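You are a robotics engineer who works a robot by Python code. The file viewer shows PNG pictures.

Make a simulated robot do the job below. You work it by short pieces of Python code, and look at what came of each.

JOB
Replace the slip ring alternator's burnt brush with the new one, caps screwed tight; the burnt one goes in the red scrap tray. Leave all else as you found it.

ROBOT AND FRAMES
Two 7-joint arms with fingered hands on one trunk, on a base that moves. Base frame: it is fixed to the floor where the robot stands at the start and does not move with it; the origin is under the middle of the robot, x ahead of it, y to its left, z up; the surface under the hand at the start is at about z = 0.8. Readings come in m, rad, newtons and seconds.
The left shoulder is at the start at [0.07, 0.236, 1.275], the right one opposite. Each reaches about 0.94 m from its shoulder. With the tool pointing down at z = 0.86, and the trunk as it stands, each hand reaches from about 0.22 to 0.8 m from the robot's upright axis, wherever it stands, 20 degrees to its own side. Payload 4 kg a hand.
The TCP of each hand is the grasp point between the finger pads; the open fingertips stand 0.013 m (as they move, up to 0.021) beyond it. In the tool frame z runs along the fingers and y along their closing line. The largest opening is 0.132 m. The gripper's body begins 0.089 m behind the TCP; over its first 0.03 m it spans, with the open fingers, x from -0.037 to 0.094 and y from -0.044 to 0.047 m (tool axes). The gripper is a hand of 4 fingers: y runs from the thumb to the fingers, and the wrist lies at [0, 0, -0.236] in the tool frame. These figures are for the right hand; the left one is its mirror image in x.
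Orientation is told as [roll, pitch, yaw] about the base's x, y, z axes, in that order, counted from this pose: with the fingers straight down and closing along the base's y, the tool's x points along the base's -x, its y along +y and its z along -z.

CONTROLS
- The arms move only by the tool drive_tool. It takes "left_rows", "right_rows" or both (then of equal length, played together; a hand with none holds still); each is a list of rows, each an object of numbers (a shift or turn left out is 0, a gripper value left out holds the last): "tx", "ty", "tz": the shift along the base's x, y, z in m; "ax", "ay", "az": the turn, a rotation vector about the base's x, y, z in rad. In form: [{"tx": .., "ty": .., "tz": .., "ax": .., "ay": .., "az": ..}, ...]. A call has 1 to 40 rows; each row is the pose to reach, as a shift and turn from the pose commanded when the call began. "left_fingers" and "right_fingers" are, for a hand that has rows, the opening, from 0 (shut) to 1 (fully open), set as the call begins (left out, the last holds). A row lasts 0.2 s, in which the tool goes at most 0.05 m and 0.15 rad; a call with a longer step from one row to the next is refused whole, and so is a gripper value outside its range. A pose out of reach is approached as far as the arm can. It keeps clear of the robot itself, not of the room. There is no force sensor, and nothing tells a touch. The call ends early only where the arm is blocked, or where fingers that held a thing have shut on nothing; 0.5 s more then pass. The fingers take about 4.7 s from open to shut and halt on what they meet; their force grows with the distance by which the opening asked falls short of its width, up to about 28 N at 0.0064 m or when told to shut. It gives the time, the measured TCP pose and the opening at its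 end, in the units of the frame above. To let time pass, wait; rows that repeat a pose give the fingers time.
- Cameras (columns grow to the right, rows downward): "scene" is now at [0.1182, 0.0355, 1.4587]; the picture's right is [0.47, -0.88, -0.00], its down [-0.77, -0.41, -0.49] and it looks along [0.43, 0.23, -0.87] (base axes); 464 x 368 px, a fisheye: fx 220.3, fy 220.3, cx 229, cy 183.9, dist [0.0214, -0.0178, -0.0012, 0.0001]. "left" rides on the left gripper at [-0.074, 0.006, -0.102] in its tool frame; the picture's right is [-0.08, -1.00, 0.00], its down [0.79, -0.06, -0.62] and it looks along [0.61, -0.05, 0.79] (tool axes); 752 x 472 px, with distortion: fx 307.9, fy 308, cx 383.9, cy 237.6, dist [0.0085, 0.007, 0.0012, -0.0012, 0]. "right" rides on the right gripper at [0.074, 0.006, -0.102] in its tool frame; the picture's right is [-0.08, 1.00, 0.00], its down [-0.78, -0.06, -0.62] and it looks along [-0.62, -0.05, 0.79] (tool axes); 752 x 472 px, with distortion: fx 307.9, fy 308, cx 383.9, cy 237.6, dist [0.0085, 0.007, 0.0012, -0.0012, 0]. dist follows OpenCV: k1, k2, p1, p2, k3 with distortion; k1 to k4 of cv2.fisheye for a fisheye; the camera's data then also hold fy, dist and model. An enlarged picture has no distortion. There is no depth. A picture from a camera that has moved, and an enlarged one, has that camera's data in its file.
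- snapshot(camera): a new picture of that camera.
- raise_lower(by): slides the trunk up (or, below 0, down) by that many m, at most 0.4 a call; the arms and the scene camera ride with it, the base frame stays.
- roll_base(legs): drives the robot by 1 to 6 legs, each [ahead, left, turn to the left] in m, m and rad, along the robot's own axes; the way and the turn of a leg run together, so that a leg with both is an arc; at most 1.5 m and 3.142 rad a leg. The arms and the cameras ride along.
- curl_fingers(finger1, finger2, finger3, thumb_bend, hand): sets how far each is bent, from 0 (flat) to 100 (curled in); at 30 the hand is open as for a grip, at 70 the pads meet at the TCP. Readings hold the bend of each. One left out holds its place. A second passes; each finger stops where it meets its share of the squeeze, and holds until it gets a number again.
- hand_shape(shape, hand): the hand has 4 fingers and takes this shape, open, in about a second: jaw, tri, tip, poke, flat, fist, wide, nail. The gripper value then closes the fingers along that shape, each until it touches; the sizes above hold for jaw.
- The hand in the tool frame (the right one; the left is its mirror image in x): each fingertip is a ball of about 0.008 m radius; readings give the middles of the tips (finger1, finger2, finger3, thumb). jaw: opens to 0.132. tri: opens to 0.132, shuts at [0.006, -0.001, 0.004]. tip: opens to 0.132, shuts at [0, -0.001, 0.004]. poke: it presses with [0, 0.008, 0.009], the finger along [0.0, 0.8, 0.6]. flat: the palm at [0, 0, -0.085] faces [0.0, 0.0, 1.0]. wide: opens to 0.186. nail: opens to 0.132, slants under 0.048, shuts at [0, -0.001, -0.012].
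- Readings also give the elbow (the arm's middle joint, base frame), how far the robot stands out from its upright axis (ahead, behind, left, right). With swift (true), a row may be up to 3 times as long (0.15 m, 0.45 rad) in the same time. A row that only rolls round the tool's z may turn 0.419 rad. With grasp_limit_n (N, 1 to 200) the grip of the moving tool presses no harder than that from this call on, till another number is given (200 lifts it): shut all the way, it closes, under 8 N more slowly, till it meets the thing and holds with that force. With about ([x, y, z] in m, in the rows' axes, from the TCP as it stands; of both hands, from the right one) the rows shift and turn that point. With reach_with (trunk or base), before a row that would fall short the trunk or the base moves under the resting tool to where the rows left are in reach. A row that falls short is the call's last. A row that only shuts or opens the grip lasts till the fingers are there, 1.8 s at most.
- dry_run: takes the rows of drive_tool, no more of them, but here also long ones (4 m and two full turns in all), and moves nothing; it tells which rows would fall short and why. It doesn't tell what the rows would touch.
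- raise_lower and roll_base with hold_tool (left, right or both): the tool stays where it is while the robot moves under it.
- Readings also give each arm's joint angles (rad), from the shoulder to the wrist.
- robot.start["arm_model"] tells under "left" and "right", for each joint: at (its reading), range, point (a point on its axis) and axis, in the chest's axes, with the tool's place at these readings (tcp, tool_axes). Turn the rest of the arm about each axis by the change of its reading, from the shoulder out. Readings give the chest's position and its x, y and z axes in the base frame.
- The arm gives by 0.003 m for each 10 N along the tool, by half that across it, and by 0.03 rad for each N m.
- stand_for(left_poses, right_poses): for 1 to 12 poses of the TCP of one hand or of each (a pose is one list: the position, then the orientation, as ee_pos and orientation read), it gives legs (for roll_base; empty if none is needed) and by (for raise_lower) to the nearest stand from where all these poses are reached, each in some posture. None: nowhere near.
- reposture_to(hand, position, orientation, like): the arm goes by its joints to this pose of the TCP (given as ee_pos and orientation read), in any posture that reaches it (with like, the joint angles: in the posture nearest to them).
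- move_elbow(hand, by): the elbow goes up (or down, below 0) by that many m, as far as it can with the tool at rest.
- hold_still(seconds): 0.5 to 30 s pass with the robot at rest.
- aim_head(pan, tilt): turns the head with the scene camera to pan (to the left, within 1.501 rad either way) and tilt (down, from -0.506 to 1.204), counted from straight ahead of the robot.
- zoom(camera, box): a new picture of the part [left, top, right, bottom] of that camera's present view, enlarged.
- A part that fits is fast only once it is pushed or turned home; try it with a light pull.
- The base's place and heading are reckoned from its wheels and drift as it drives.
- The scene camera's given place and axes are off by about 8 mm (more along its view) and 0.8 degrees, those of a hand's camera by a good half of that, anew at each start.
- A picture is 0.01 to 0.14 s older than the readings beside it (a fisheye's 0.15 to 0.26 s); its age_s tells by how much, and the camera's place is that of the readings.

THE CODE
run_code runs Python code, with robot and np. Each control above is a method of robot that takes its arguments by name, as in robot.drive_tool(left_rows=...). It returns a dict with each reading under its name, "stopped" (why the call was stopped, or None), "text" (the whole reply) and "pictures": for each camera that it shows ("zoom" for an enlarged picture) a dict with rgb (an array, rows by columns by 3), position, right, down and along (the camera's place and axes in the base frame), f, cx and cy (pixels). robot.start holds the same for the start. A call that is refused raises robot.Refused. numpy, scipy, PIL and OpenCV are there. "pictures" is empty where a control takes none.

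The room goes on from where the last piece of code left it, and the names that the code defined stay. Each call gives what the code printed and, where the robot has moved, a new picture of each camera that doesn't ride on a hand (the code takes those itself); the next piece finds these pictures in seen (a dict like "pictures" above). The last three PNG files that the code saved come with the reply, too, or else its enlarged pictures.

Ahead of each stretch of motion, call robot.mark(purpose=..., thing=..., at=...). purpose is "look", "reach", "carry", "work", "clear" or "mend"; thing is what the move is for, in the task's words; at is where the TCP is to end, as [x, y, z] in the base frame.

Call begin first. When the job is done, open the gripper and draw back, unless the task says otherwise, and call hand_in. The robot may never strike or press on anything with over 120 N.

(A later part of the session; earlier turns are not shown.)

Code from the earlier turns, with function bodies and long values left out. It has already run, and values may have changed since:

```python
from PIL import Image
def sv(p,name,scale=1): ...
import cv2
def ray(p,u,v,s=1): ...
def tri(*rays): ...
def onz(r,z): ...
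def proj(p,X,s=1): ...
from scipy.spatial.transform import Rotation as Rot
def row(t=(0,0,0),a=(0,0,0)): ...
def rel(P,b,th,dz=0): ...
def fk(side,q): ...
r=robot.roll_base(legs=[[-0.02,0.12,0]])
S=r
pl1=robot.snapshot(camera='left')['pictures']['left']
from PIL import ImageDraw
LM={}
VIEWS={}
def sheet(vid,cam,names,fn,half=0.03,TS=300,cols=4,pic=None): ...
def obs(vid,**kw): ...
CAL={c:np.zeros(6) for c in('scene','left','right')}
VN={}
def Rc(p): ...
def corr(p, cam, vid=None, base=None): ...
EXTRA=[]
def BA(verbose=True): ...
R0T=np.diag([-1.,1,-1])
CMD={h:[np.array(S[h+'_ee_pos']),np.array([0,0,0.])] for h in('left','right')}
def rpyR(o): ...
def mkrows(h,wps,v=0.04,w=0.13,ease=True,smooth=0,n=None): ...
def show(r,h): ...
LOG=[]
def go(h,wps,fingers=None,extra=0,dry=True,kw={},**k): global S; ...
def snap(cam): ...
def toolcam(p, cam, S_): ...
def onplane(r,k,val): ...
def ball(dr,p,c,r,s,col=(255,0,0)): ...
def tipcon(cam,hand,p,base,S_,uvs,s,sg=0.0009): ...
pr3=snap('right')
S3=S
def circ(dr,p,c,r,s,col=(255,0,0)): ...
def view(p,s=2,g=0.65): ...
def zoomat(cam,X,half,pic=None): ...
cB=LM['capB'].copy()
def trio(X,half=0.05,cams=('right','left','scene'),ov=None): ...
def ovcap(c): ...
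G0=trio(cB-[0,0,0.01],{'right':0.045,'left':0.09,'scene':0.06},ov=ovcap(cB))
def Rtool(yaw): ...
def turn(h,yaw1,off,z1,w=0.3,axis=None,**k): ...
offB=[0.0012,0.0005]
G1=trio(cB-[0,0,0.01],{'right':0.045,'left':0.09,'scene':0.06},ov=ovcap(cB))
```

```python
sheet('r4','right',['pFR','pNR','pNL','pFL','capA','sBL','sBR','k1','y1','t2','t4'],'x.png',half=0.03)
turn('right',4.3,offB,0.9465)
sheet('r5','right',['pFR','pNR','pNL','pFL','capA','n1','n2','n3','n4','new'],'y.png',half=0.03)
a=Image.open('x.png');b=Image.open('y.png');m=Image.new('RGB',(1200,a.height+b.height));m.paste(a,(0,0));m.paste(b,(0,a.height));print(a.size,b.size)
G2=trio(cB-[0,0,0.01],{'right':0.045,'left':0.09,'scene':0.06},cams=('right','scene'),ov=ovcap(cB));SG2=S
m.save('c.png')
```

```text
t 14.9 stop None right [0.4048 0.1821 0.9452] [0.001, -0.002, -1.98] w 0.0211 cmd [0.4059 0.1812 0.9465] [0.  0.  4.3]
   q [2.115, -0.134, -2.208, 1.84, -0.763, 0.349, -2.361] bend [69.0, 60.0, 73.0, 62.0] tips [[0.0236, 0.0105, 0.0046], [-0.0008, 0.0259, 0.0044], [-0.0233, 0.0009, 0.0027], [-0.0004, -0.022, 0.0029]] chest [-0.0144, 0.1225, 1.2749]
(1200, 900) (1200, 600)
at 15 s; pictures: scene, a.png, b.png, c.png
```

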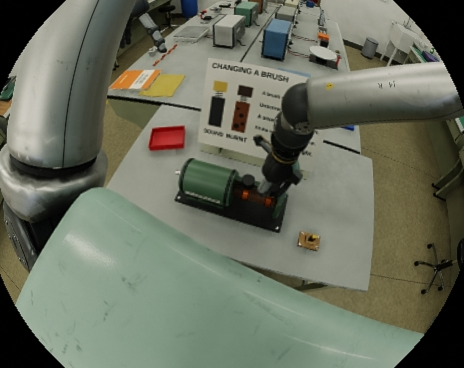

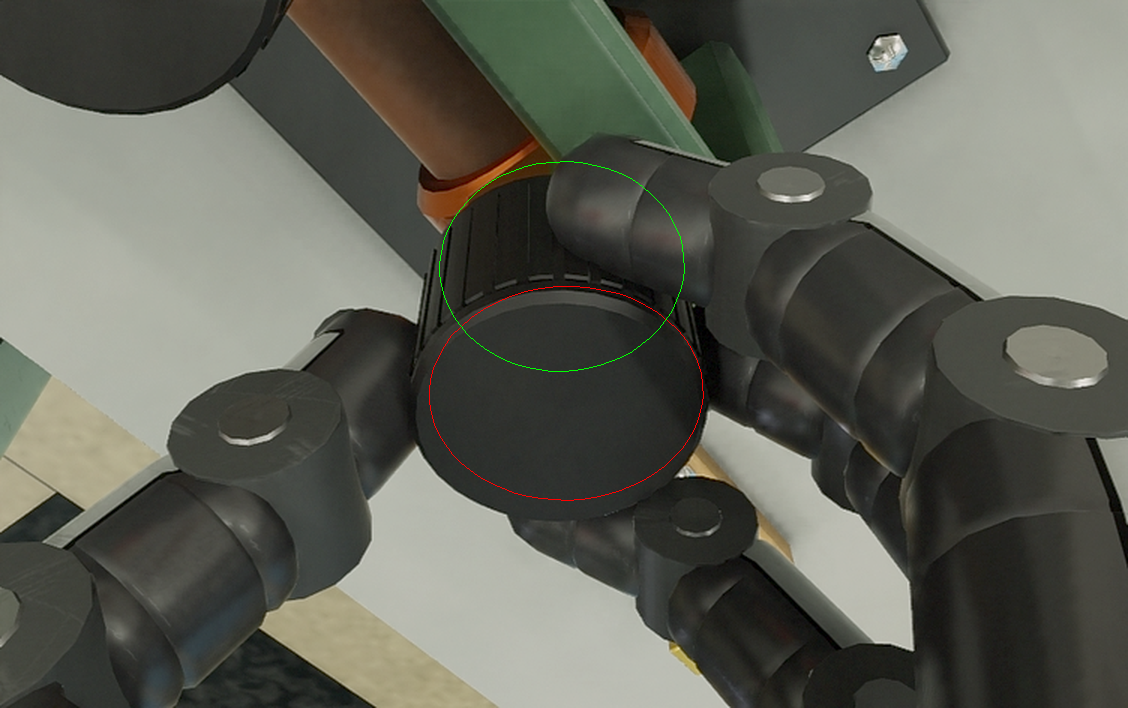

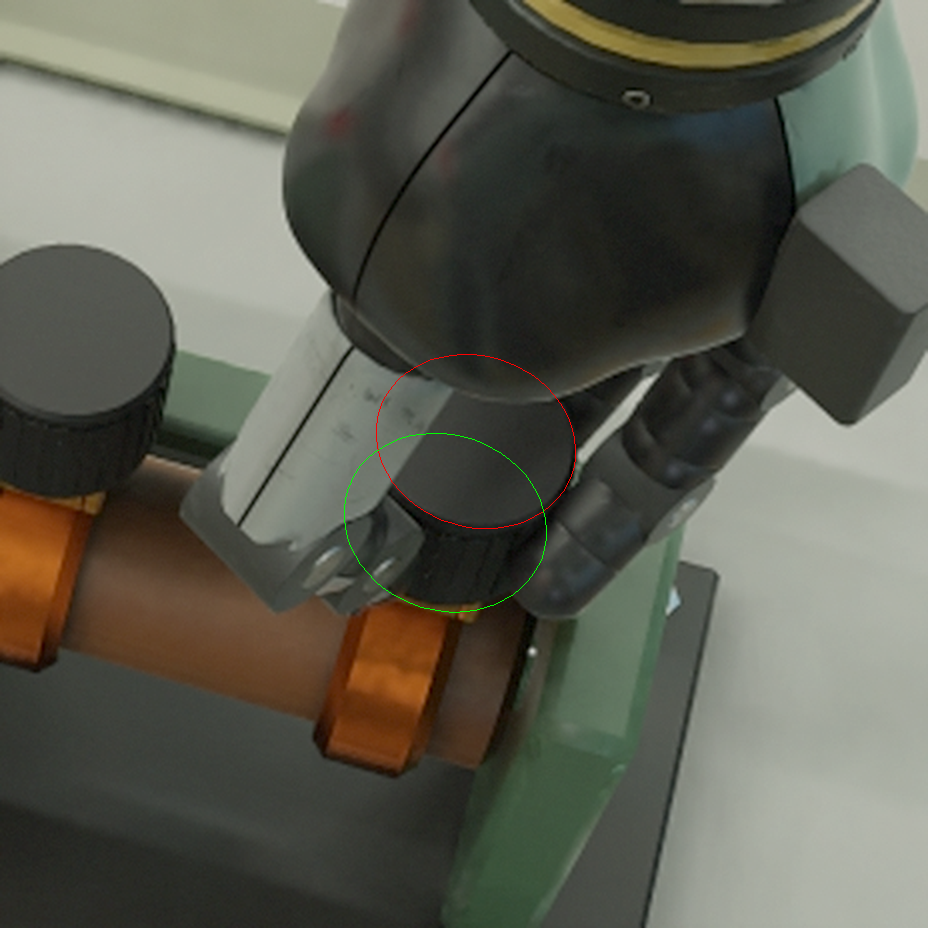

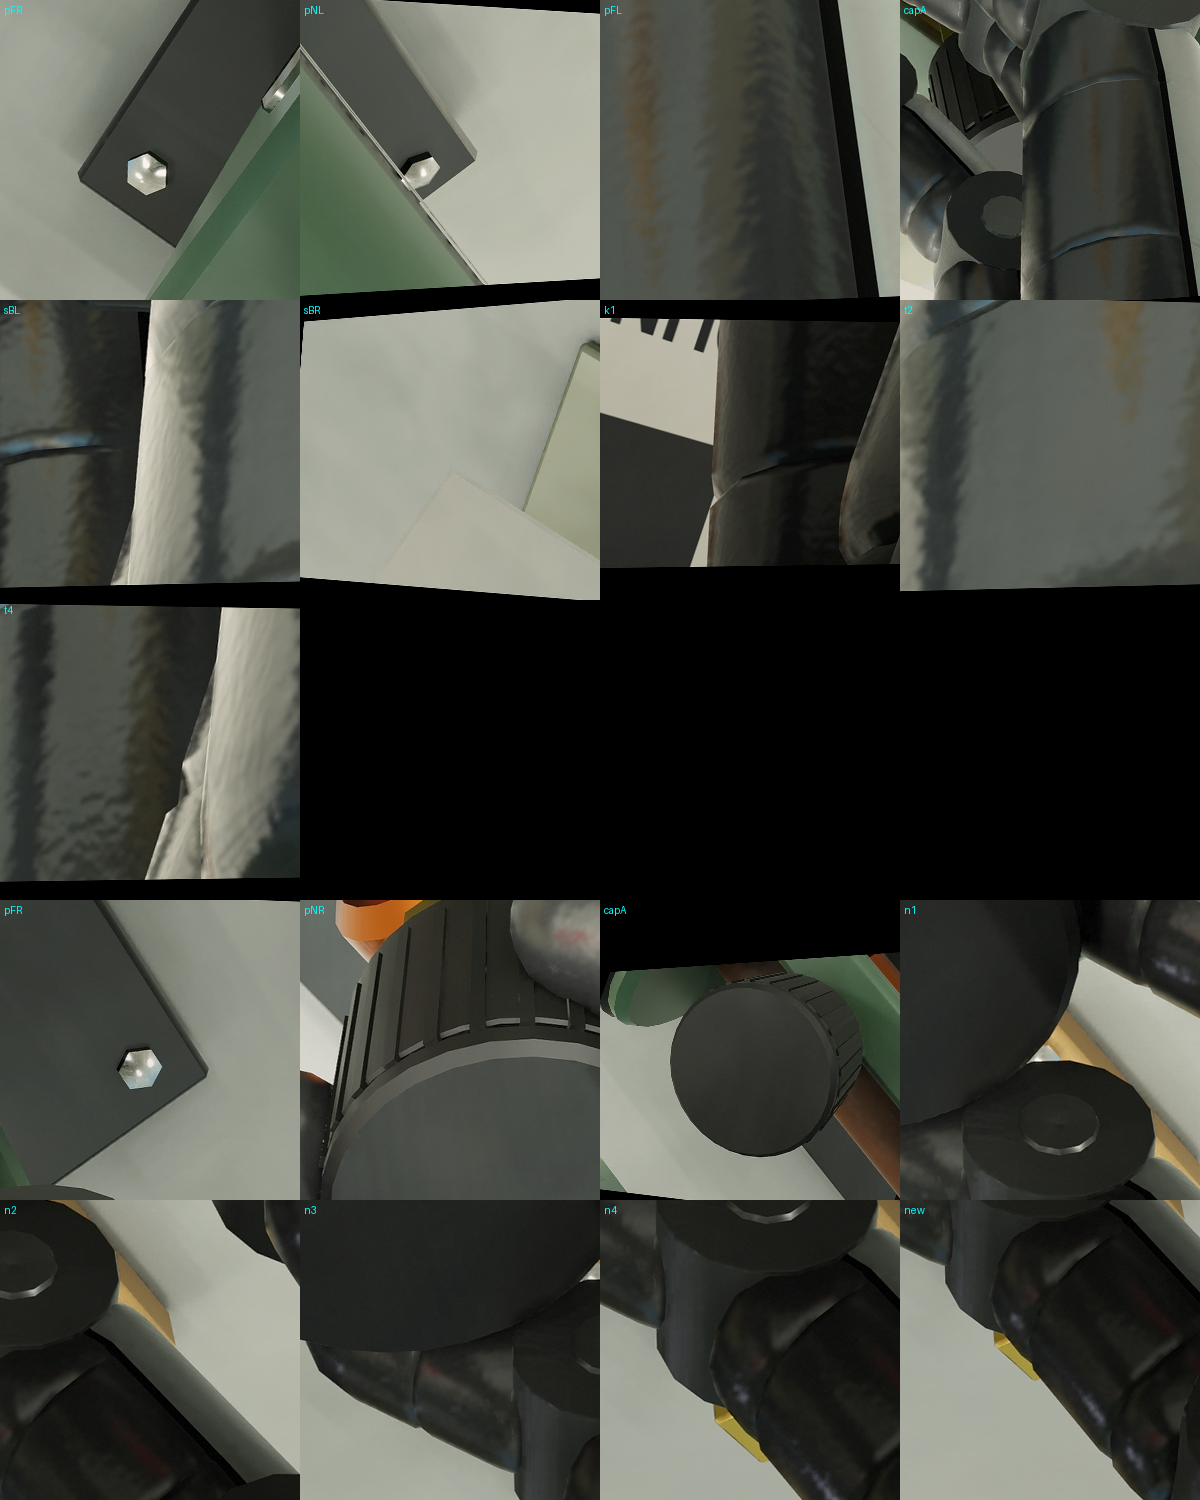

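```python
obs('r4',pFR=(147,174),pNL=(420,174),sBR=(451,473))
obs('r5',pFR=(139.5,169),capA=(747.5,171))
BA(False);print(CAL,LM['capA'],LM['capB'],LM['new'],VN['r4'],VN['r5'])
pB_off=(CMD['right'][0].copy(),CMD['right'][1].copy())
robot.mark(purpose='carry',thing='right-hand brush cap (lift off)',at=[0.406,0.181,1.0])
go('right',[CMD['right'][0]+[0,0,0.004]])
G3=trio(cB-[0,0,0.01],{'right':0.045,'left':0.09,'scene':0.06},ov=ovcap(LM['capB']));SG3=S
```

```text
cost 18.487290237416044
{'scene': array([-0.0004, -0.0033, -0.0048,  0.0079,  0.0039, -0.0008]), 'left': array([ 0.0058, -0.0006,  0.0108,  0.0021, -0.0046,  0.0049]), 'right': array([-0.0001, -0.0029, -0.005 , -0.0043,  0.0063, -0.0025])} [0.3952 0.2507 0.9534] [0.4073 0.1817 0.9533] [0.3668 0.0078 0.8601] [ 0.0002 -0.0002  0.0003  0.0004  0.0006 -0.0002] [ 0.0003 -0.      0.0002  0.      0.     -0.    ]
t 15.4 stop None right [0.4048 0.1821 0.9457] [0.0, -0.006, -1.982] w 0.0211 cmd [0.4059 0.1812 0.9505] [0.  0.  4.3]
   q [2.117, -0.134, -2.206, 1.841, -0.763, 0.351, -2.361] bend [69.0, 59.0, 73.0, 62.0] tips [[0.0236, 0.0105, 0.0046], [-0.0008, 0.0259, 0.0044], [-0.0233, 0.0009, 0.0027], [-0.0004, -0.022, 0.0029]] chest [-0.0142, 0.1233, 1.276]
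at 15 s; pictures: scene, a.png, b.png, c.png
```

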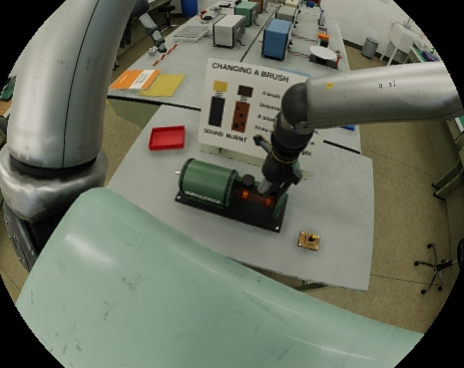

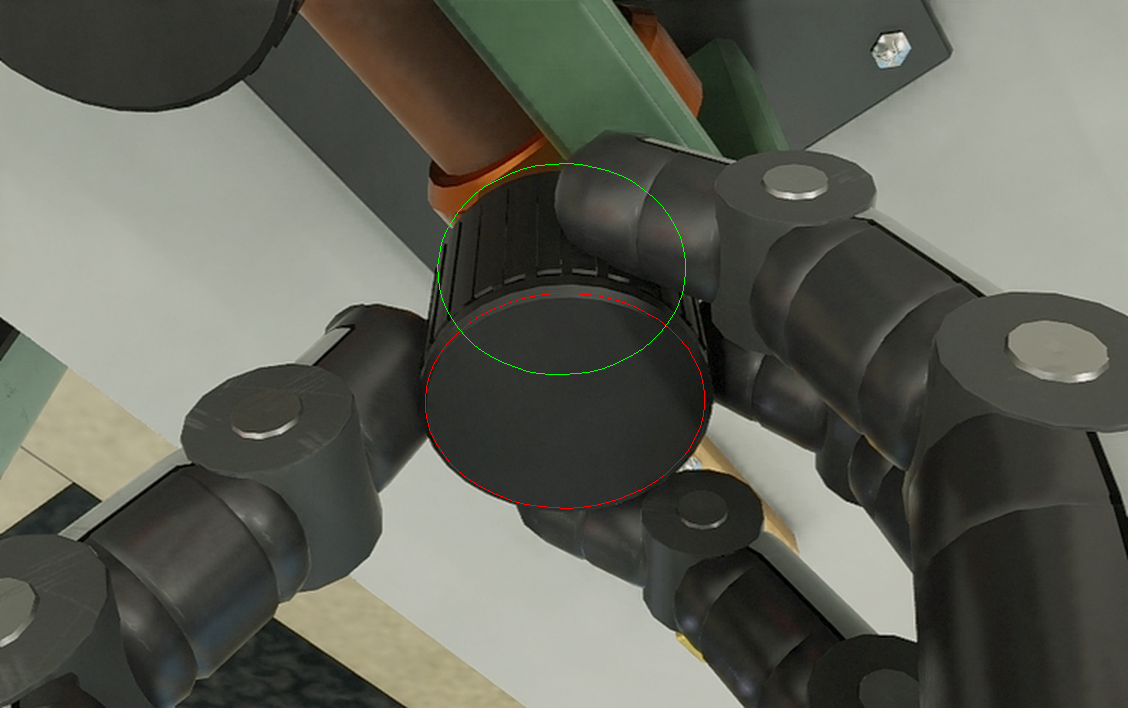

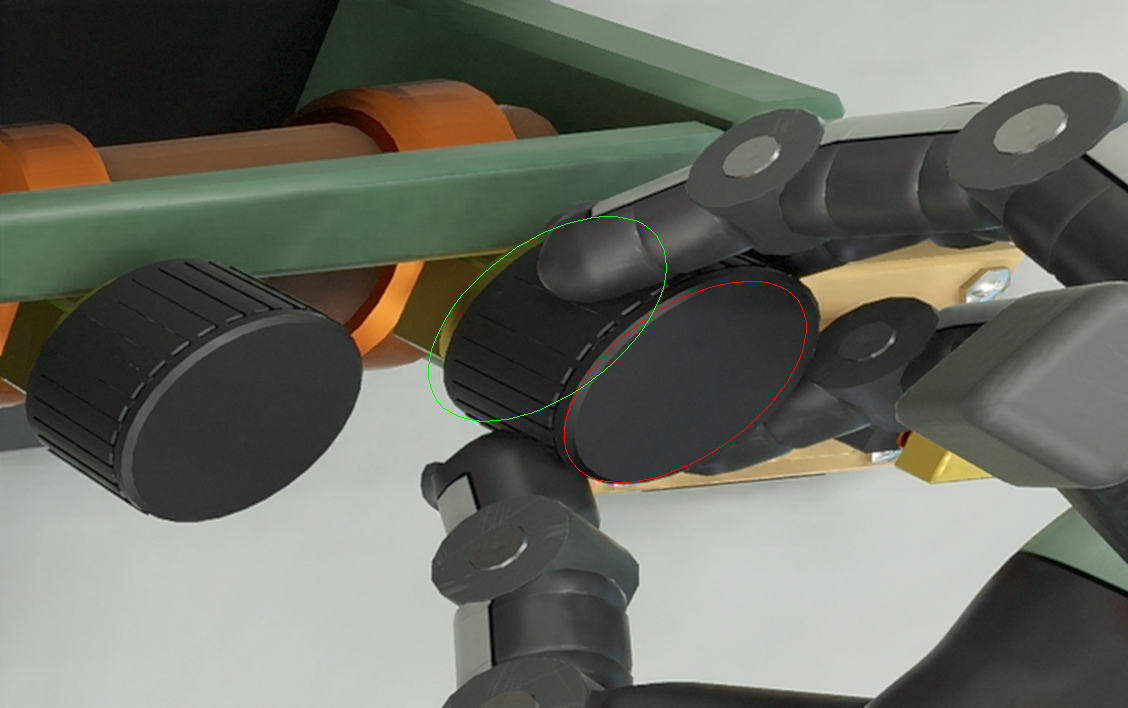

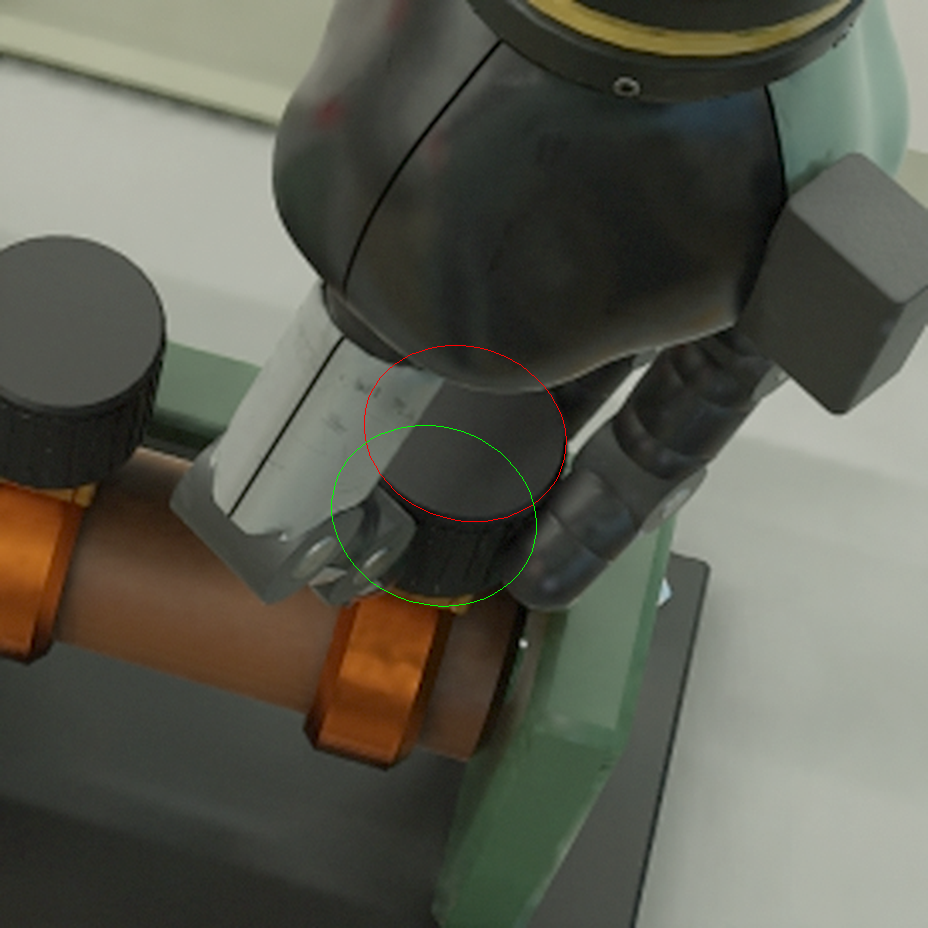

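```python
rows=[row((0,0,0),(0,0,a)) for a in np.arange(0.1,1.5,0.1)]
print(robot.dry_run(right_rows=rows)['text'])
```

```text
right hand would fall short: row 9, 10, 11, 12, 13, 14 (row 9: the arm would meet the robot's body; short by 0.0 m and 0.087 rad; another posture of the arm reaches the last pose; with reach_with the robot looks for a place from which the rows are in reach)
right fingertips at the last pose, as now bent (base frame): [[0.393, 0.204, 0.946], [0.42, 0.204, 0.945], [0.426, 0.17, 0.947], [0.394, 0.163, 0.947]]
at 15 s; pictures: scene
```

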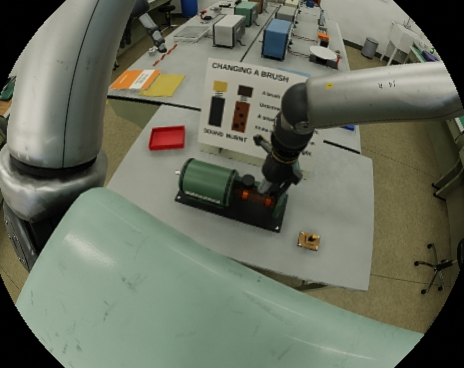

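```python
robot.mark(purpose='work',thing='right-hand brush cap (unscrew)',at=[0.407,0.181,0.949])
turn('right',4.92,offB,0.9490)
G4=trio(cB-[0,0,0.01],{'right':0.045,'left':0.09,'scene':0.06},cams=('right','left'),ov=ovcap(LM['capB']));SG4=S
```

```text
t 16.6 stop None right [0.4048 0.181  0.9439] [0.001, -0.003, -1.355] w 0.021 cmd [0.4066 0.1808 0.949 ] [0.   0.   4.92]
   q [2.183, -0.18, -2.281, 1.854, -0.641, 0.379, -2.939] bend [69.0, 60.0, 73.0, 62.0] tips [[0.0236, 0.0105, 0.0046], [-0.0008, 0.0259, 0.0044], [-0.0233, 0.0009, 0.0027], [-0.0004, -0.022, 0.0029]] chest [-0.0138, 0.1223, 1.2762]
at 17 s; pictures: scene, a.png, b.png
```

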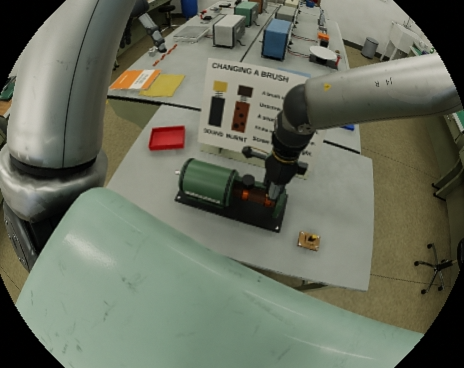

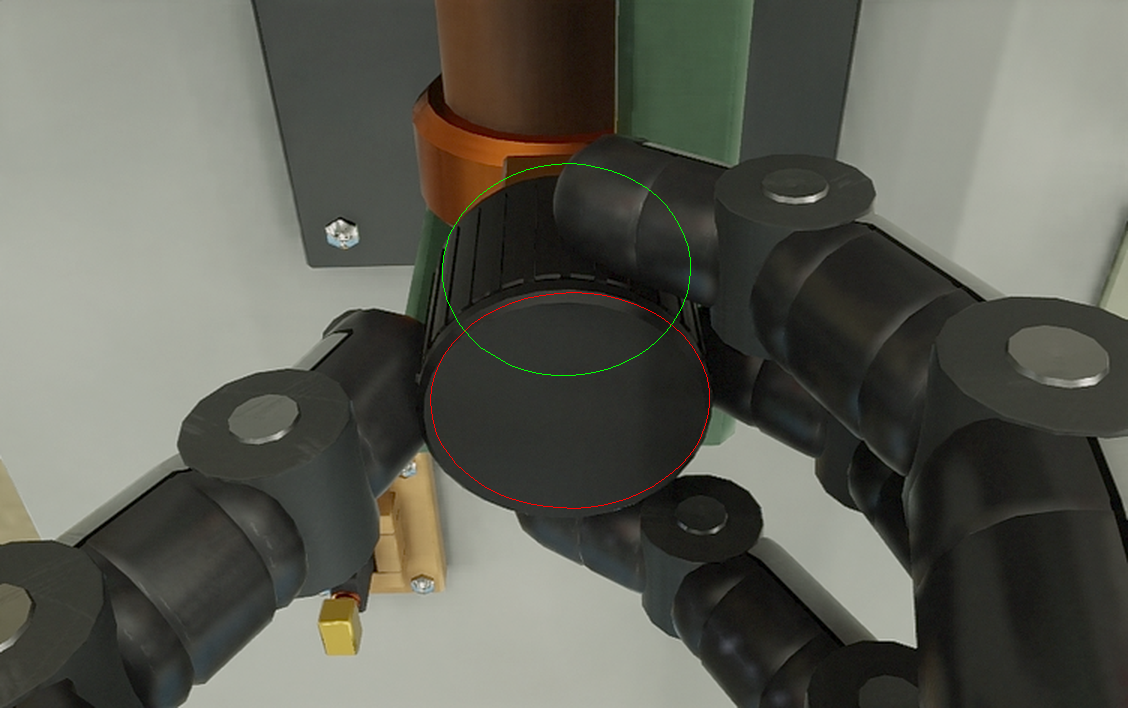

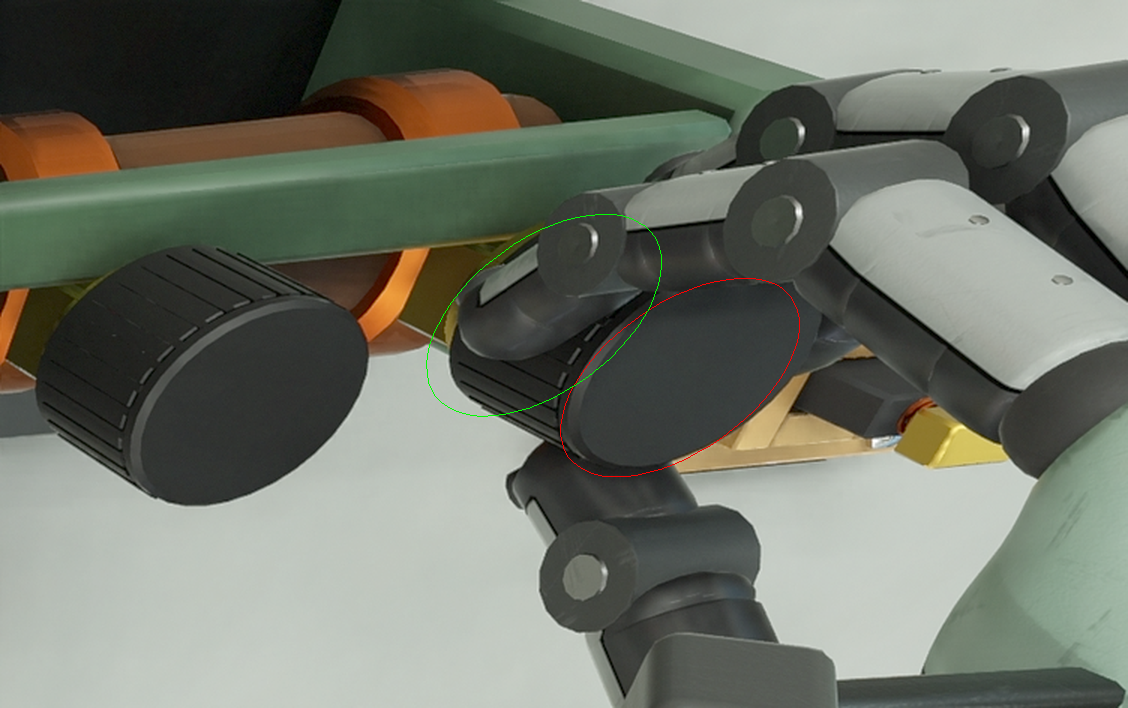

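```python
def common(z,ref,s=1):
    Kz=np.array([[z['f'],0,z['cx']],[0,z['f'],z['cy']],[0,0,1]]);Kr=np.array([[ref['f']*s,0,ref['cx']*s],[0,ref['f']*s,ref['cy']*s],[0,0,1]])
    H,W=ref['rgb'].shape[:2]
    return cv2.warpPerspective(z['rgb'],Kz@np.linalg.inv(Kr),(int(W*s),int(H*s)),flags=cv2.INTER_CUBIC|cv2.WARP_INVERSE_MAP)
ref=G0['left'];ims=[common(g['left'],ref,2) for g in (G0,G1,G3,G4)]
g0=cv2.cvtColor(ims[0],cv2.COLOR_RGB2GRAY).astype(np.float32)
tiles=[]
for im in ims:
    g=cv2.cvtColor(im,cv2.COLOR_RGB2GRAY).astype(np.float32)
    Wm=np.eye(2,3,dtype=np.float32);_,Wm=cv2.findTransformECC(g0[80:750,40:500],g[80:750,40:500],Wm,cv2.MOTION_TRANSLATION);print(Wm[:,2])
    t=cv2.warpAffine(im,Wm,(im.shape[1],im.shape[0]),flags=cv2.INTER_CUBIC|cv2.WARP_INVERSE_MAP)[280:700,520:1140].copy()
    t=(255*(t/255.)**0.55).astype(np.uint8)
    for x in range(0,620,50): t[::4,x]=(255,0,0)
    for y in range(0,420,50): t[y,::4]=(255,0,0)
    tiles.append(t)
Image.fromarray(np.vstack([np.hstack(tiles[:2]),np.hstack(tiles[2:])])).save('a.png')
q=corr(ref,'left');print(proj(q,LM['capB']+[0,0,0.001],2)-proj(q,LM['capB'],2))
ref=G0['right'];tiles=[(255*(common(g['right'],ref,2.5)[250:650,650:1270]/255.)**0.45).astype(np.uint8) for g in (G0,G1,G3,G4)]
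Image.fromarray(np.vstack([np.hstack(tiles[:2]),np.hstack(tiles[2:])])).save('b.png')
print(S['text'])
```

```text
[-0. -0.]
[-2.733  3.952]
[1.1596 6.9343]
[1.6052 3.0411]
[[6.4635 2.9104]]
time: 16.6
left_ee_pos: [0.4552, 0.596, 1.2457]
left_orientation: [-0.002, 0.003, -0.002]
left_gripper_width: 0.132
left_shape: jaw
left_bend: [30.0, 30.0, 30.0, 30.0]
left_fingertips: [[-0.0225, 0.0742, 0.0051], [0.0007, 0.0735, 0.0053], [0.0229, 0.074, 0.0046], [-0.0001, -0.0755, 0.0037]]
left_joint angles: [2.428, -0.11, 1.855, 1.529, 1.461, 0.853, -1.339]
left_elbow: [0.2856, 0.346, 1.5328]
right_ee_pos: [0.4048, 0.181, 0.9439]
right_orientation: [0.001, -0.003, -1.355]
right_gripper_width: 0.021
right_shape: jaw
right_bend: [69.0, 60.0, 73.0, 62.0]
right_fingertips: [[0.0236, 0.0105, 0.0046], [-0.0008, 0.0259, 0.0044], [-0.0233, 0.0009, 0.0027], [-0.0004, -0.022, 0.0029]]
right_joint angles: [2.183, -0.18, -2.281, 1.854, -0.641, 0.379, -2.939]
right_elbow: [0.3395, -0.0285, 1.4498]
right joints allow a turn about the tool's z of: [6.109, -0.175]
trunk travel left (down, up): [-0.754, 0.186]
robot x, y, heading: [-0.0186, 0.1249, 0.0]
stands out: [0.574, 0.288, 0.56, 0.3]
chest position: [-0.0138, 0.1223, 1.2762]
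chest axes: [[1.0, -0.0018, -0.0036], [0.0018, 1.0, -0.0018], [0.0036, 0.0018, 1.0]]
head pan, tilt: [0.49, 1.056]
at 17 s; pictures: a.png, b.png
```

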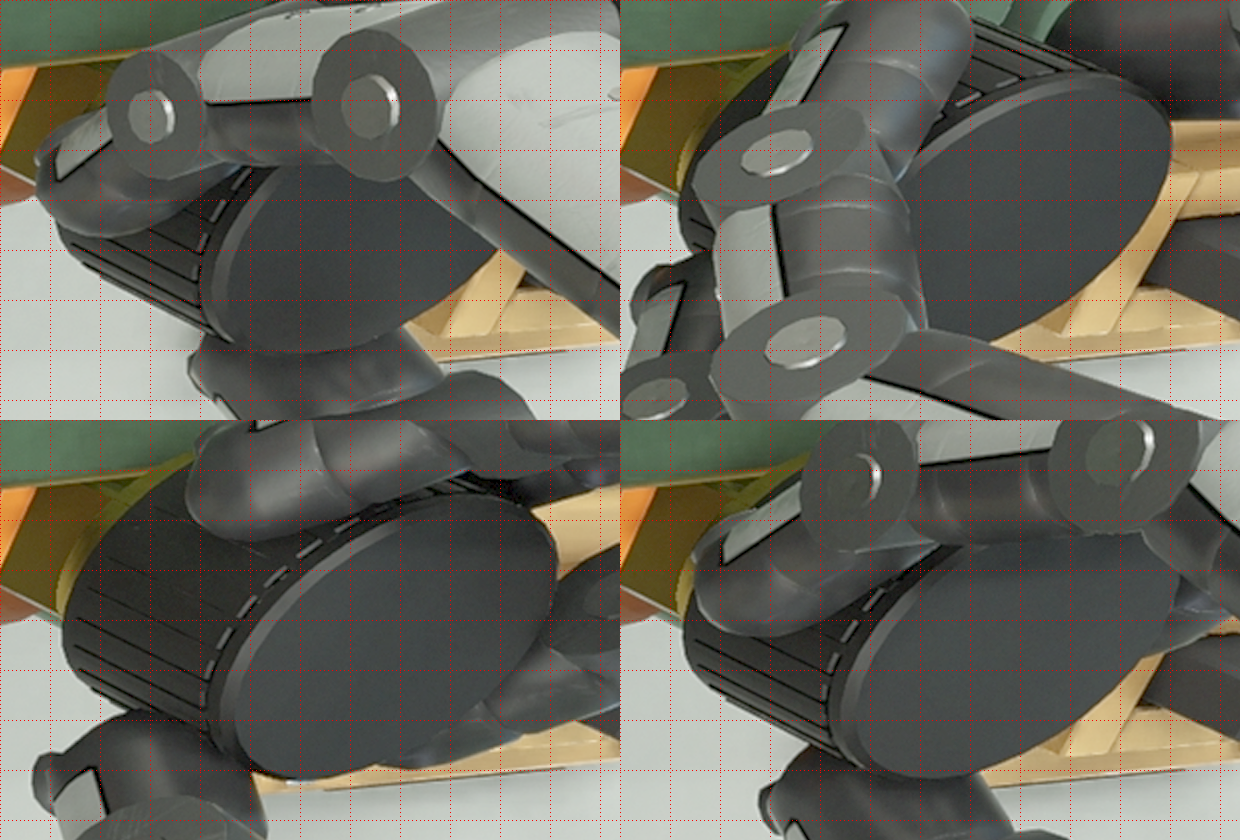

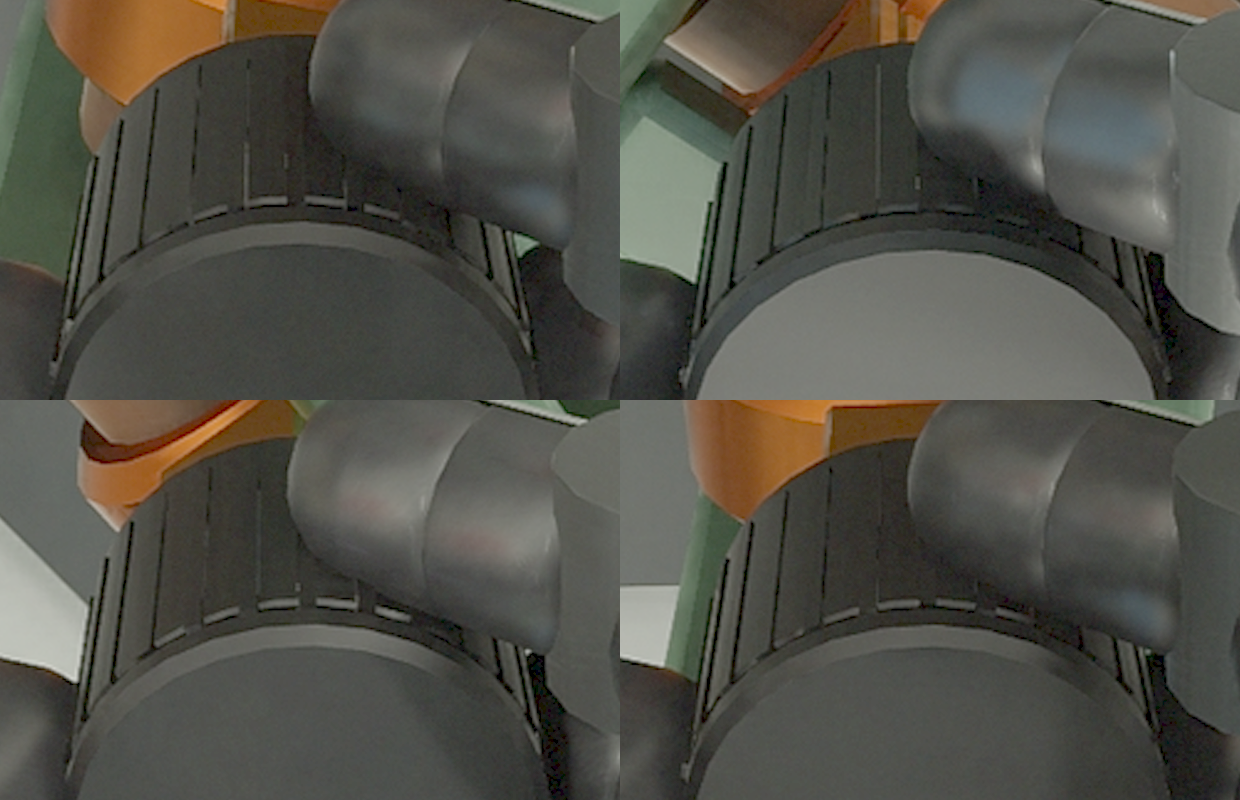

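```python
axB=np.array([0.4068,0.1823])
robot.mark(purpose='reach',thing='right-hand brush cap (new grip)',at=[*map(float,axB),0.946])
p=CMD['right'][0]
go('right',[[p[0]-0.001,p[1],0.9455]],fingers=0.38)
print(S['right_gripper_width'])
```

```text
t 17.2 stop None right [0.4053 0.1812 0.9437] [0.004, -0.002, -1.356] w 0.0235 cmd [0.4056 0.1808 0.9455] [0.   0.   4.92]
   q [2.182, -0.18, -2.283, 1.852, -0.641, 0.375, -2.939] bend [68.0, 58.0, 73.0, 61.0] tips [[0.0228, 0.0117, 0.0053], [-0.0002, 0.0274, 0.0053], [-0.0233, 0.0009, 0.0027], [-0.0002, -0.0243, 0.0024]] chest [-0.0159, 0.122, 1.2756]
0.0235
at 17 s; pictures: scene
```

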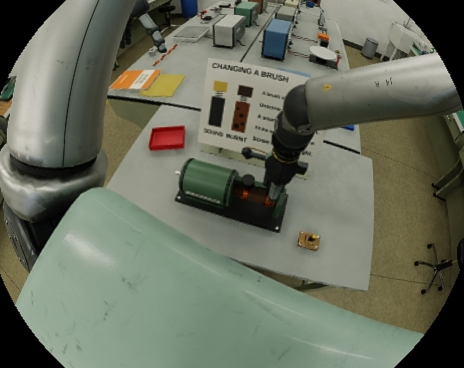

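```python
go('right',[CMD['right'][0]],fingers=0.38)
assert S['right_gripper_width']>0.046
print('offset',np.array(S['right_ee_pos'])-CMD['right'][0])
go('right',[[*axB,0.958,4.4],[*axB,0.959,1.7],[*axB,0.9468,1.15]],w=0.38)
print('offset',np.array(S['right_ee_pos'])-CMD['right'][0])
G5=trio(cB-[0,0,0.01],{'right':0.045,'left':0.09,'scene':0.06},cams=('right',),ov=ovcap(LM['capB']));SG5=S
```

```text
t 18.5 stop None right [0.4056 0.1814 0.9445] [0.003, -0.002, -1.359] w 0.0518 cmd [0.4056 0.1808 0.9455] [0.   0.   4.92]
   q [2.182, -0.178, -2.281, 1.854, -0.642, 0.375, -2.936] bend [55.0, 53.0, 55.0, 55.0] tips [[0.023, 0.0336, 0.0053], [-0.0011, 0.0362, 0.0053], [-0.023, 0.0341, 0.0042], [-0.0001, -0.0349, 0.0045]] chest [-0.0154, 0.1221, 1.2755]
offset [-0.      0.0006 -0.001 ]
Traceback (most recent call last):
  File "code24", line 5, in <module>
    go('right',[[*axB,0.958,4.4],[*axB,0.959,1.7],[*axB,0.9468,1.15]],w=0.38)
    ~~^^^^^^^^^^^^^^^^^^^^^^^^^^^^^^^^^^^^^^^^^^^^^^^^^^^^^^^^^^^^^^^^^^^^^^^
  File "code12", line 45, in go
    S=robot.drive_tool(**a);CMD[h]=[end[:3].copy(),end[3:].copy()];LOG.append((h,end.copy(),S));show(S,h)
Refused: row 1 steps farther than a row can; nothing moved
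at 18 s; pictures: scene
```

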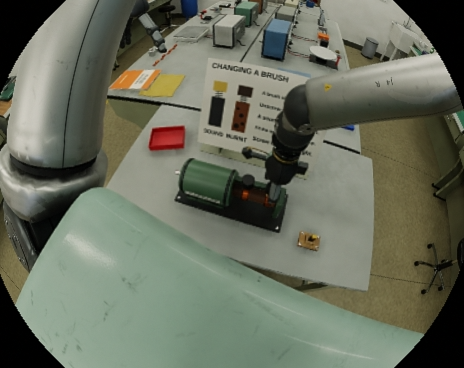

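```python
def play(h,poses,fingers=None,dry=True,kw={}):
    # poses: one [x,y,z,yaw] per row
    global S
    p0,o0=CMD[h];rows=[row(np.array(q[:3])-p0,(0,0,q[3]-o0[2])) for q in poses]
    if dry:
        t=robot.dry_run(**{h+'_rows':rows})['text']
        if not t.startswith('every row'): print(t);raise RuntimeError('dry run')
    a={h+'_rows':rows,**kw}
    if fingers is not None: a[h+'_fingers']=fingers
    S=robot.drive_tool(**a);CMD[h]=[np.array(poses[-1][:3],float),np.array([o0[0],o0[1],poses[-1][3]])];LOG.append((h,np.r_[CMD[h][0],CMD[h][1]],S));show(S,h)
    if S['stopped']: print(S['text'])
    return S
def lin(a,b,n): return list(np.linspace(np.array(a,float),np.array(b,float),n+1)[1:])
def cur(h): return np.r_[CMD[h][0],CMD[h][1][2]]
def swing(h,ax,zup,z1,yaw1):
    a=cur(h);sg=np.sign(yaw1-a[3])
    b=[*ax,zup,a[3]+sg*0.28];c=[*ax,zup,yaw1-sg*0.28];d=[*ax,z1,yaw1]
    return play(h,lin(a,b,2)+lin(b,c,int(np.ceil(abs(c[3]-b[3])/0.38)))+lin(c,d,2))
swing('right',axB,0.9595,0.9468,1.15)
print('offset',np.array(S['right_ee_pos'])-CMD['right'][0])
G5=trio(cB-[0,0,0.01],{'right':0.045,'left':0.09,'scene':0.06},cams=('right',),ov=ovcap(LM['capB']));SG5=S
```

```text
t 21.7 stop None right [0.4051 0.1823 0.9465] [0.003, 0.001, 1.15] w 0.0509 cmd [0.4068 0.1823 0.9468] [0.   0.   1.15]
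   q [1.817, 0.01, -1.88, 1.773, -1.222, 0.18, 0.604] bend [55.0, 55.0, 55.0, 55.0] tips [[0.023, 0.0336, 0.0053], [-0.0001, 0.0333, 0.0046], [-0.023, 0.0341, 0.0042], [-0.0001, -0.0349, 0.0045]] chest [-0.0154, 0.1219, 1.2751]
offset [-0.0017  0.     -0.0003]
at 22 s; pictures: scene, a.png
```

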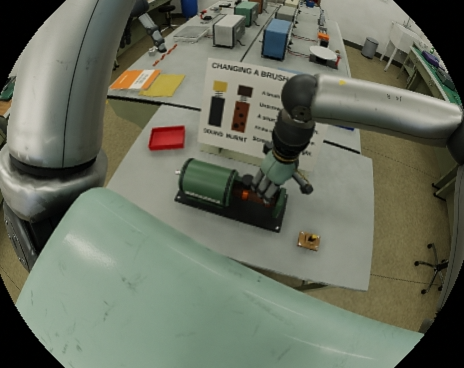

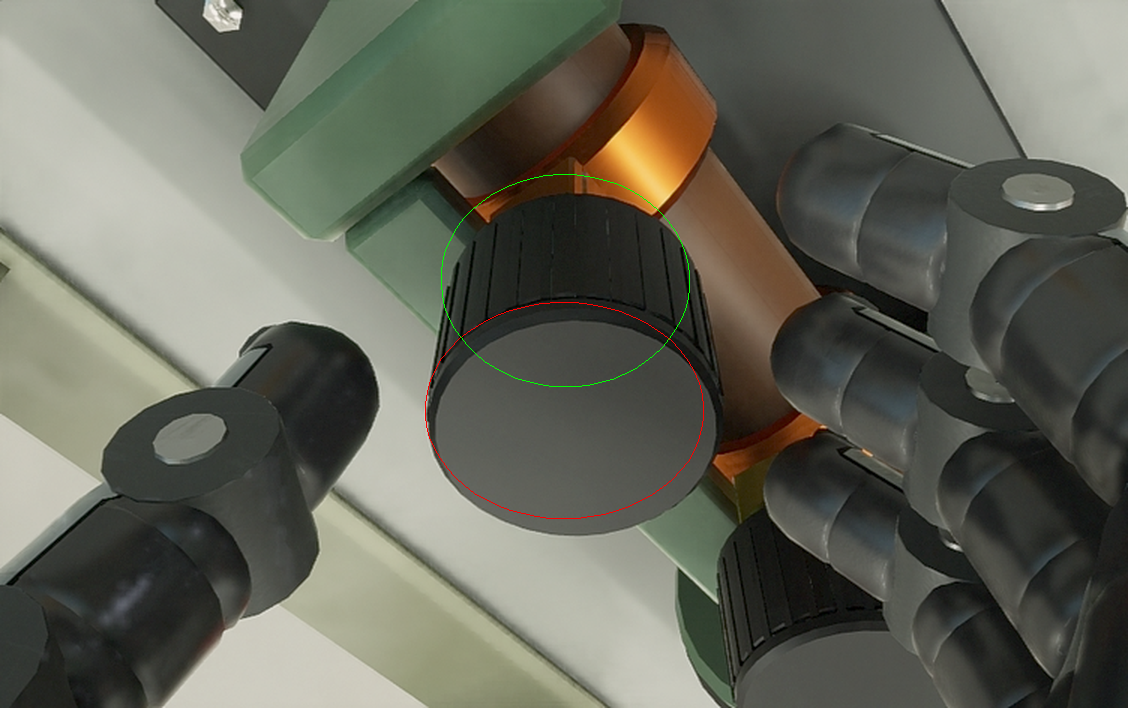

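```python
CAMT={'right':None,'left':None}
def toolcam0(p,cam):
    # picture data in the tool frame, from the fixed mounting
    base,S_=CAMT[cam];q=dict(p);t=toolcam(base,cam,S_)
    for k in('position','right','down','along'): q[k]=t[k]
    return q
CAMT['right']=(pr3,S3);CAMT['left']=(pl1,r)
from scipy.ndimage import map_coordinates,gaussian_filter
from scipy.optimize import minimize
def fitcap(z,c0,cam='right'):
    # outline fit: far rim of the top (r .017) and near rim of the skirt (r .018), sides
    q=toolcam0(z,cam);g=np.log(z['rgb'].astype(float)+12);g=[gaussian_filter(g[...,k],1.0) for k in range(3)]
    def ring(c,r,th): return proj(q,c+r*np.stack([np.cos(th),np.sin(th),0*th],1))
    def sc(c):
        tot=0
        for cc,r,th in((c,0.017,np.linspace(0,2*np.pi,120)),(c+[0,0,0.0293],0.018,np.linspace(-1.2,1.2,50))):
            a=ring(cc,r-.0003,th);b=ring(cc,r+.0003,th)
            d=sum(np.abs(map_coordinates(G,a.T[::-1],order=1)-map_coordinates(G,b.T[::-1],order=1)) for G in g)
            tot+=np.sum(np.minimum(d,0.8))
        return -tot
    c0=np.array(c0);best=min(((sc(c0+[dx,dy,0]),dx,dy) for dx in np.arange(-.004,.0041,.0004) for dy in np.arange(-.004,.0041,.0004)))
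    c=c0+[best[1],best[2],0]
    s=minimize(lambda x:sc(x/1000),c*1000,method='Nelder-Mead',options=dict(initial_simplex=c*1000+np.array([[0,0,0],[.3,0,0],[0,.3,0],[-.7,0,1]]),xatol=.02))
    return c,s.x/1000,s.fun
for g,zt in((G0,-0.0098),(G1,-0.0098),(G3,-0.0098),(G4,-0.0098),(G5,-0.0081)): print(fitcap(g['right'],[0,0,zt]))
```

```text
(array([ 0.    ,  0.0012, -0.0098]), array([ 0.0003,  0.0013, -0.0101]), np.float64(-101.05678638848505))
(array([-0.0008,  0.0016, -0.0098]), array([-0.0004,  0.0017, -0.0102]), np.float64(-113.0506468080676))
(array([ 0.    ,  0.002 , -0.0098]), array([-0.0001,  0.0019, -0.0097]), np.float64(-91.1167842022863))
(array([ 0.    ,  0.002 , -0.0098]), array([-0.0002,  0.002 , -0.0098]), np.float64(-94.05041303915532))
(array([-0.0024,  0.    , -0.0081]), array([-0.0025, -0.0001, -0.0079]), np.float64(-129.53949186198923))
at 22 s; pictures: none, as the robot has not moved
```

```python
for i,(g,zt,rise) in enumerate(((G0,-0.0098,0),(G1,-0.0098,.00045),(G3,-0.0098,.0012),(G4,-0.0098,.0013),(G5,-0.0081,.0013))):
    z=g['right'];c=fitcap(z,[0,0,zt])[1]+[0,0,rise];q=toolcam0(z,'right');d=c-q['position'];d/=np.linalg.norm(d)
    vid={1:'r4'}.get(i,'g%d'%i)
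    VIEWS.setdefault(vid,dict(cam='right',pic=z,obs={},tiles={}))['obs']['capB']=np.array([d@q['right'],d@q['down'],d@q['along']])
EXTRA_T=list(EXTRA);del EXTRA[:3]
BA(False);print(CAL,LM['capA'],LM['capB'],LM['new'])
print(fitcap(G5['right'],[0,0,-0.0081]))
robot.mark(purpose='work',thing='right-hand brush cap (unscrew)',at=[0.407,0.183,0.949])
go('right',[CMD['right'][0]+[0.0003,0.0007,-0.001]],fingers=0.0,extra=1)
print(fitcap(zoomat('right',cB-[0,0,0.01],0.045),[0,0,-0.009]))
```

```text
cost 21.709788534844815
{'scene': array([-0.0008, -0.0039, -0.005 ,  0.0068,  0.0044, -0.0008]), 'left': array([ 0.0054, -0.0003,  0.0106,  0.0022, -0.0046,  0.0049]), 'right': array([-0.0001, -0.0032, -0.0052, -0.005 ,  0.006 , -0.0027])} [0.3951 0.251  0.9535] [0.407  0.1822 0.9538] [0.3666 0.008  0.8603]
(array([-0.002 ,  0.    , -0.0081]), array([-0.0022, -0.0001, -0.0079]), np.float64(-129.51994365832752))
t 22.6 stop None right [0.4072 0.1835 0.9459] [0.002, 0.0, 1.153] w 0.0347 cmd [0.4071 0.183  0.9458] [0.   0.   1.15]
   q [1.815, 0.009, -1.881, 1.768, -1.22, 0.18, 0.599] bend [60.0, 59.0, 59.0, 60.0] tips [[0.0235, 0.0251, 0.005], [-0.0001, 0.0252, 0.0042], [-0.0234, 0.0252, 0.0058], [-0.0005, -0.027, 0.0047]] chest [-0.0142, 0.1215, 1.2745]
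(array([-0.0008, -0.0004, -0.009 ]), array([-0.0009, -0.0002, -0.0092]), np.float64(-130.93515932901047))
at 23 s; pictures: scene, 235_zoom.png
```

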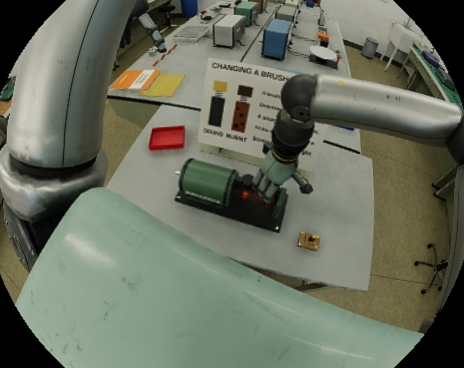

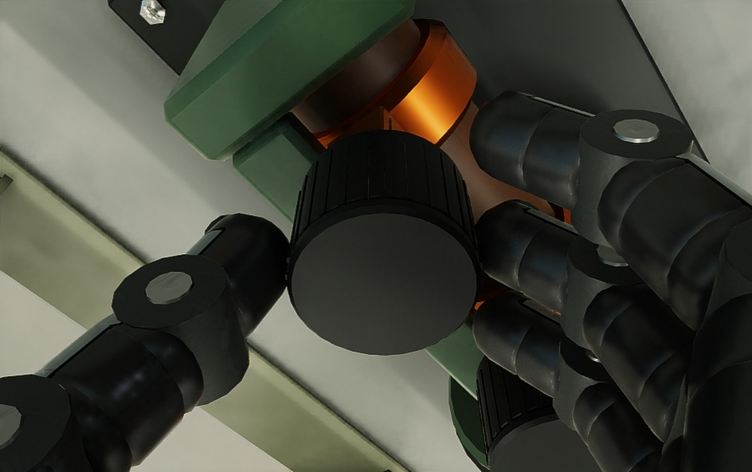

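```python
go('right',[CMD['right'][0]],fingers=0.0)
offB=[0.0,0.0007]
for y,zz in ((2.1,0.9492),(3.4,0.9497),(4.85,0.9502)):
    turn('right',y,offB,zz)
    if S['right_ee_pos'][2]>0.9483: break
G6=trio(cB-[0,0,0.01],{'right':0.045,'left':0.09,'scene':0.06},cams=('right','left'),ov=ovcap(LM['capB']));SG6=S
print(fitcap(G6['right'],[0,0,-0.009]))
```

```text
t 23.3 stop None right [0.4074 0.1833 0.946 ] [0.002, 0.0, 1.153] w 0.0275 cmd [0.4071 0.183  0.9458] [0.   0.   1.15]
   q [1.815, 0.009, -1.881, 1.768, -1.22, 0.178, 0.599] bend [66.0, 59.0, 64.0, 60.0] tips [[0.0231, 0.0151, 0.0038], [0.0006, 0.0266, 0.0066], [-0.0228, 0.0186, 0.0045], [0.0005, -0.0258, 0.0039]] chest [-0.0141, 0.1214, 1.2745]
t 25.0 stop None right [0.4078 0.1845 0.9463] [0.004, -0.002, 2.101] w 0.0195 cmd [0.4071 0.1836 0.9492] [0.  0.  2.1]
   q [1.927, -0.03, -1.995, 1.792, -1.073, 0.255, -0.293] bend [71.0, 60.0, 71.0, 61.0] tips [[0.0233, 0.0043, 0.005], [0.0, 0.0238, 0.0056], [-0.0226, 0.0058, 0.0044], [0.0002, -0.0228, 0.0027]] chest [-0.0142, 0.121, 1.274]
t 26.5 stop None right [0.4059 0.1837 0.9468] [0.007, -0.004, -2.883] w 0.0194 cmd [0.4063 0.184  0.9497] [0.  0.  3.4]
   q [2.066, -0.108, -2.147, 1.819, -0.859, 0.335, -1.499] bend [71.0, 60.0, 71.0, 61.0] tips [[0.0233, 0.0043, 0.005], [0.0, 0.0238, 0.0056], [-0.0229, 0.0047, 0.004], [0.0002, -0.0228, 0.0027]] chest [-0.014, 0.1216, 1.2751]
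t 28.0 stop None right [0.4058 0.1818 0.9473] [0.003, -0.001, -1.43] w 0.0188 cmd [0.4058 0.1832 0.9502] [0.   0.   4.85]
   q [2.206, -0.194, -2.292, 1.854, -0.614, 0.391, -2.847] bend [71.0, 60.0, 71.0, 61.0] tips [[0.0233, 0.0043, 0.005], [0.0, 0.0238, 0.0056], [-0.0235, 0.0061, 0.004], [0.0002, -0.0228, 0.0027]] chest [-0.0143, 0.1215, 1.2751]
(array([-0.0004,  0.0008, -0.009 ]), array([-0.0012,  0.0008, -0.0081]), np.float64(-89.60931795980383))
at 28 s; pictures: scene, a.png, b.png
```

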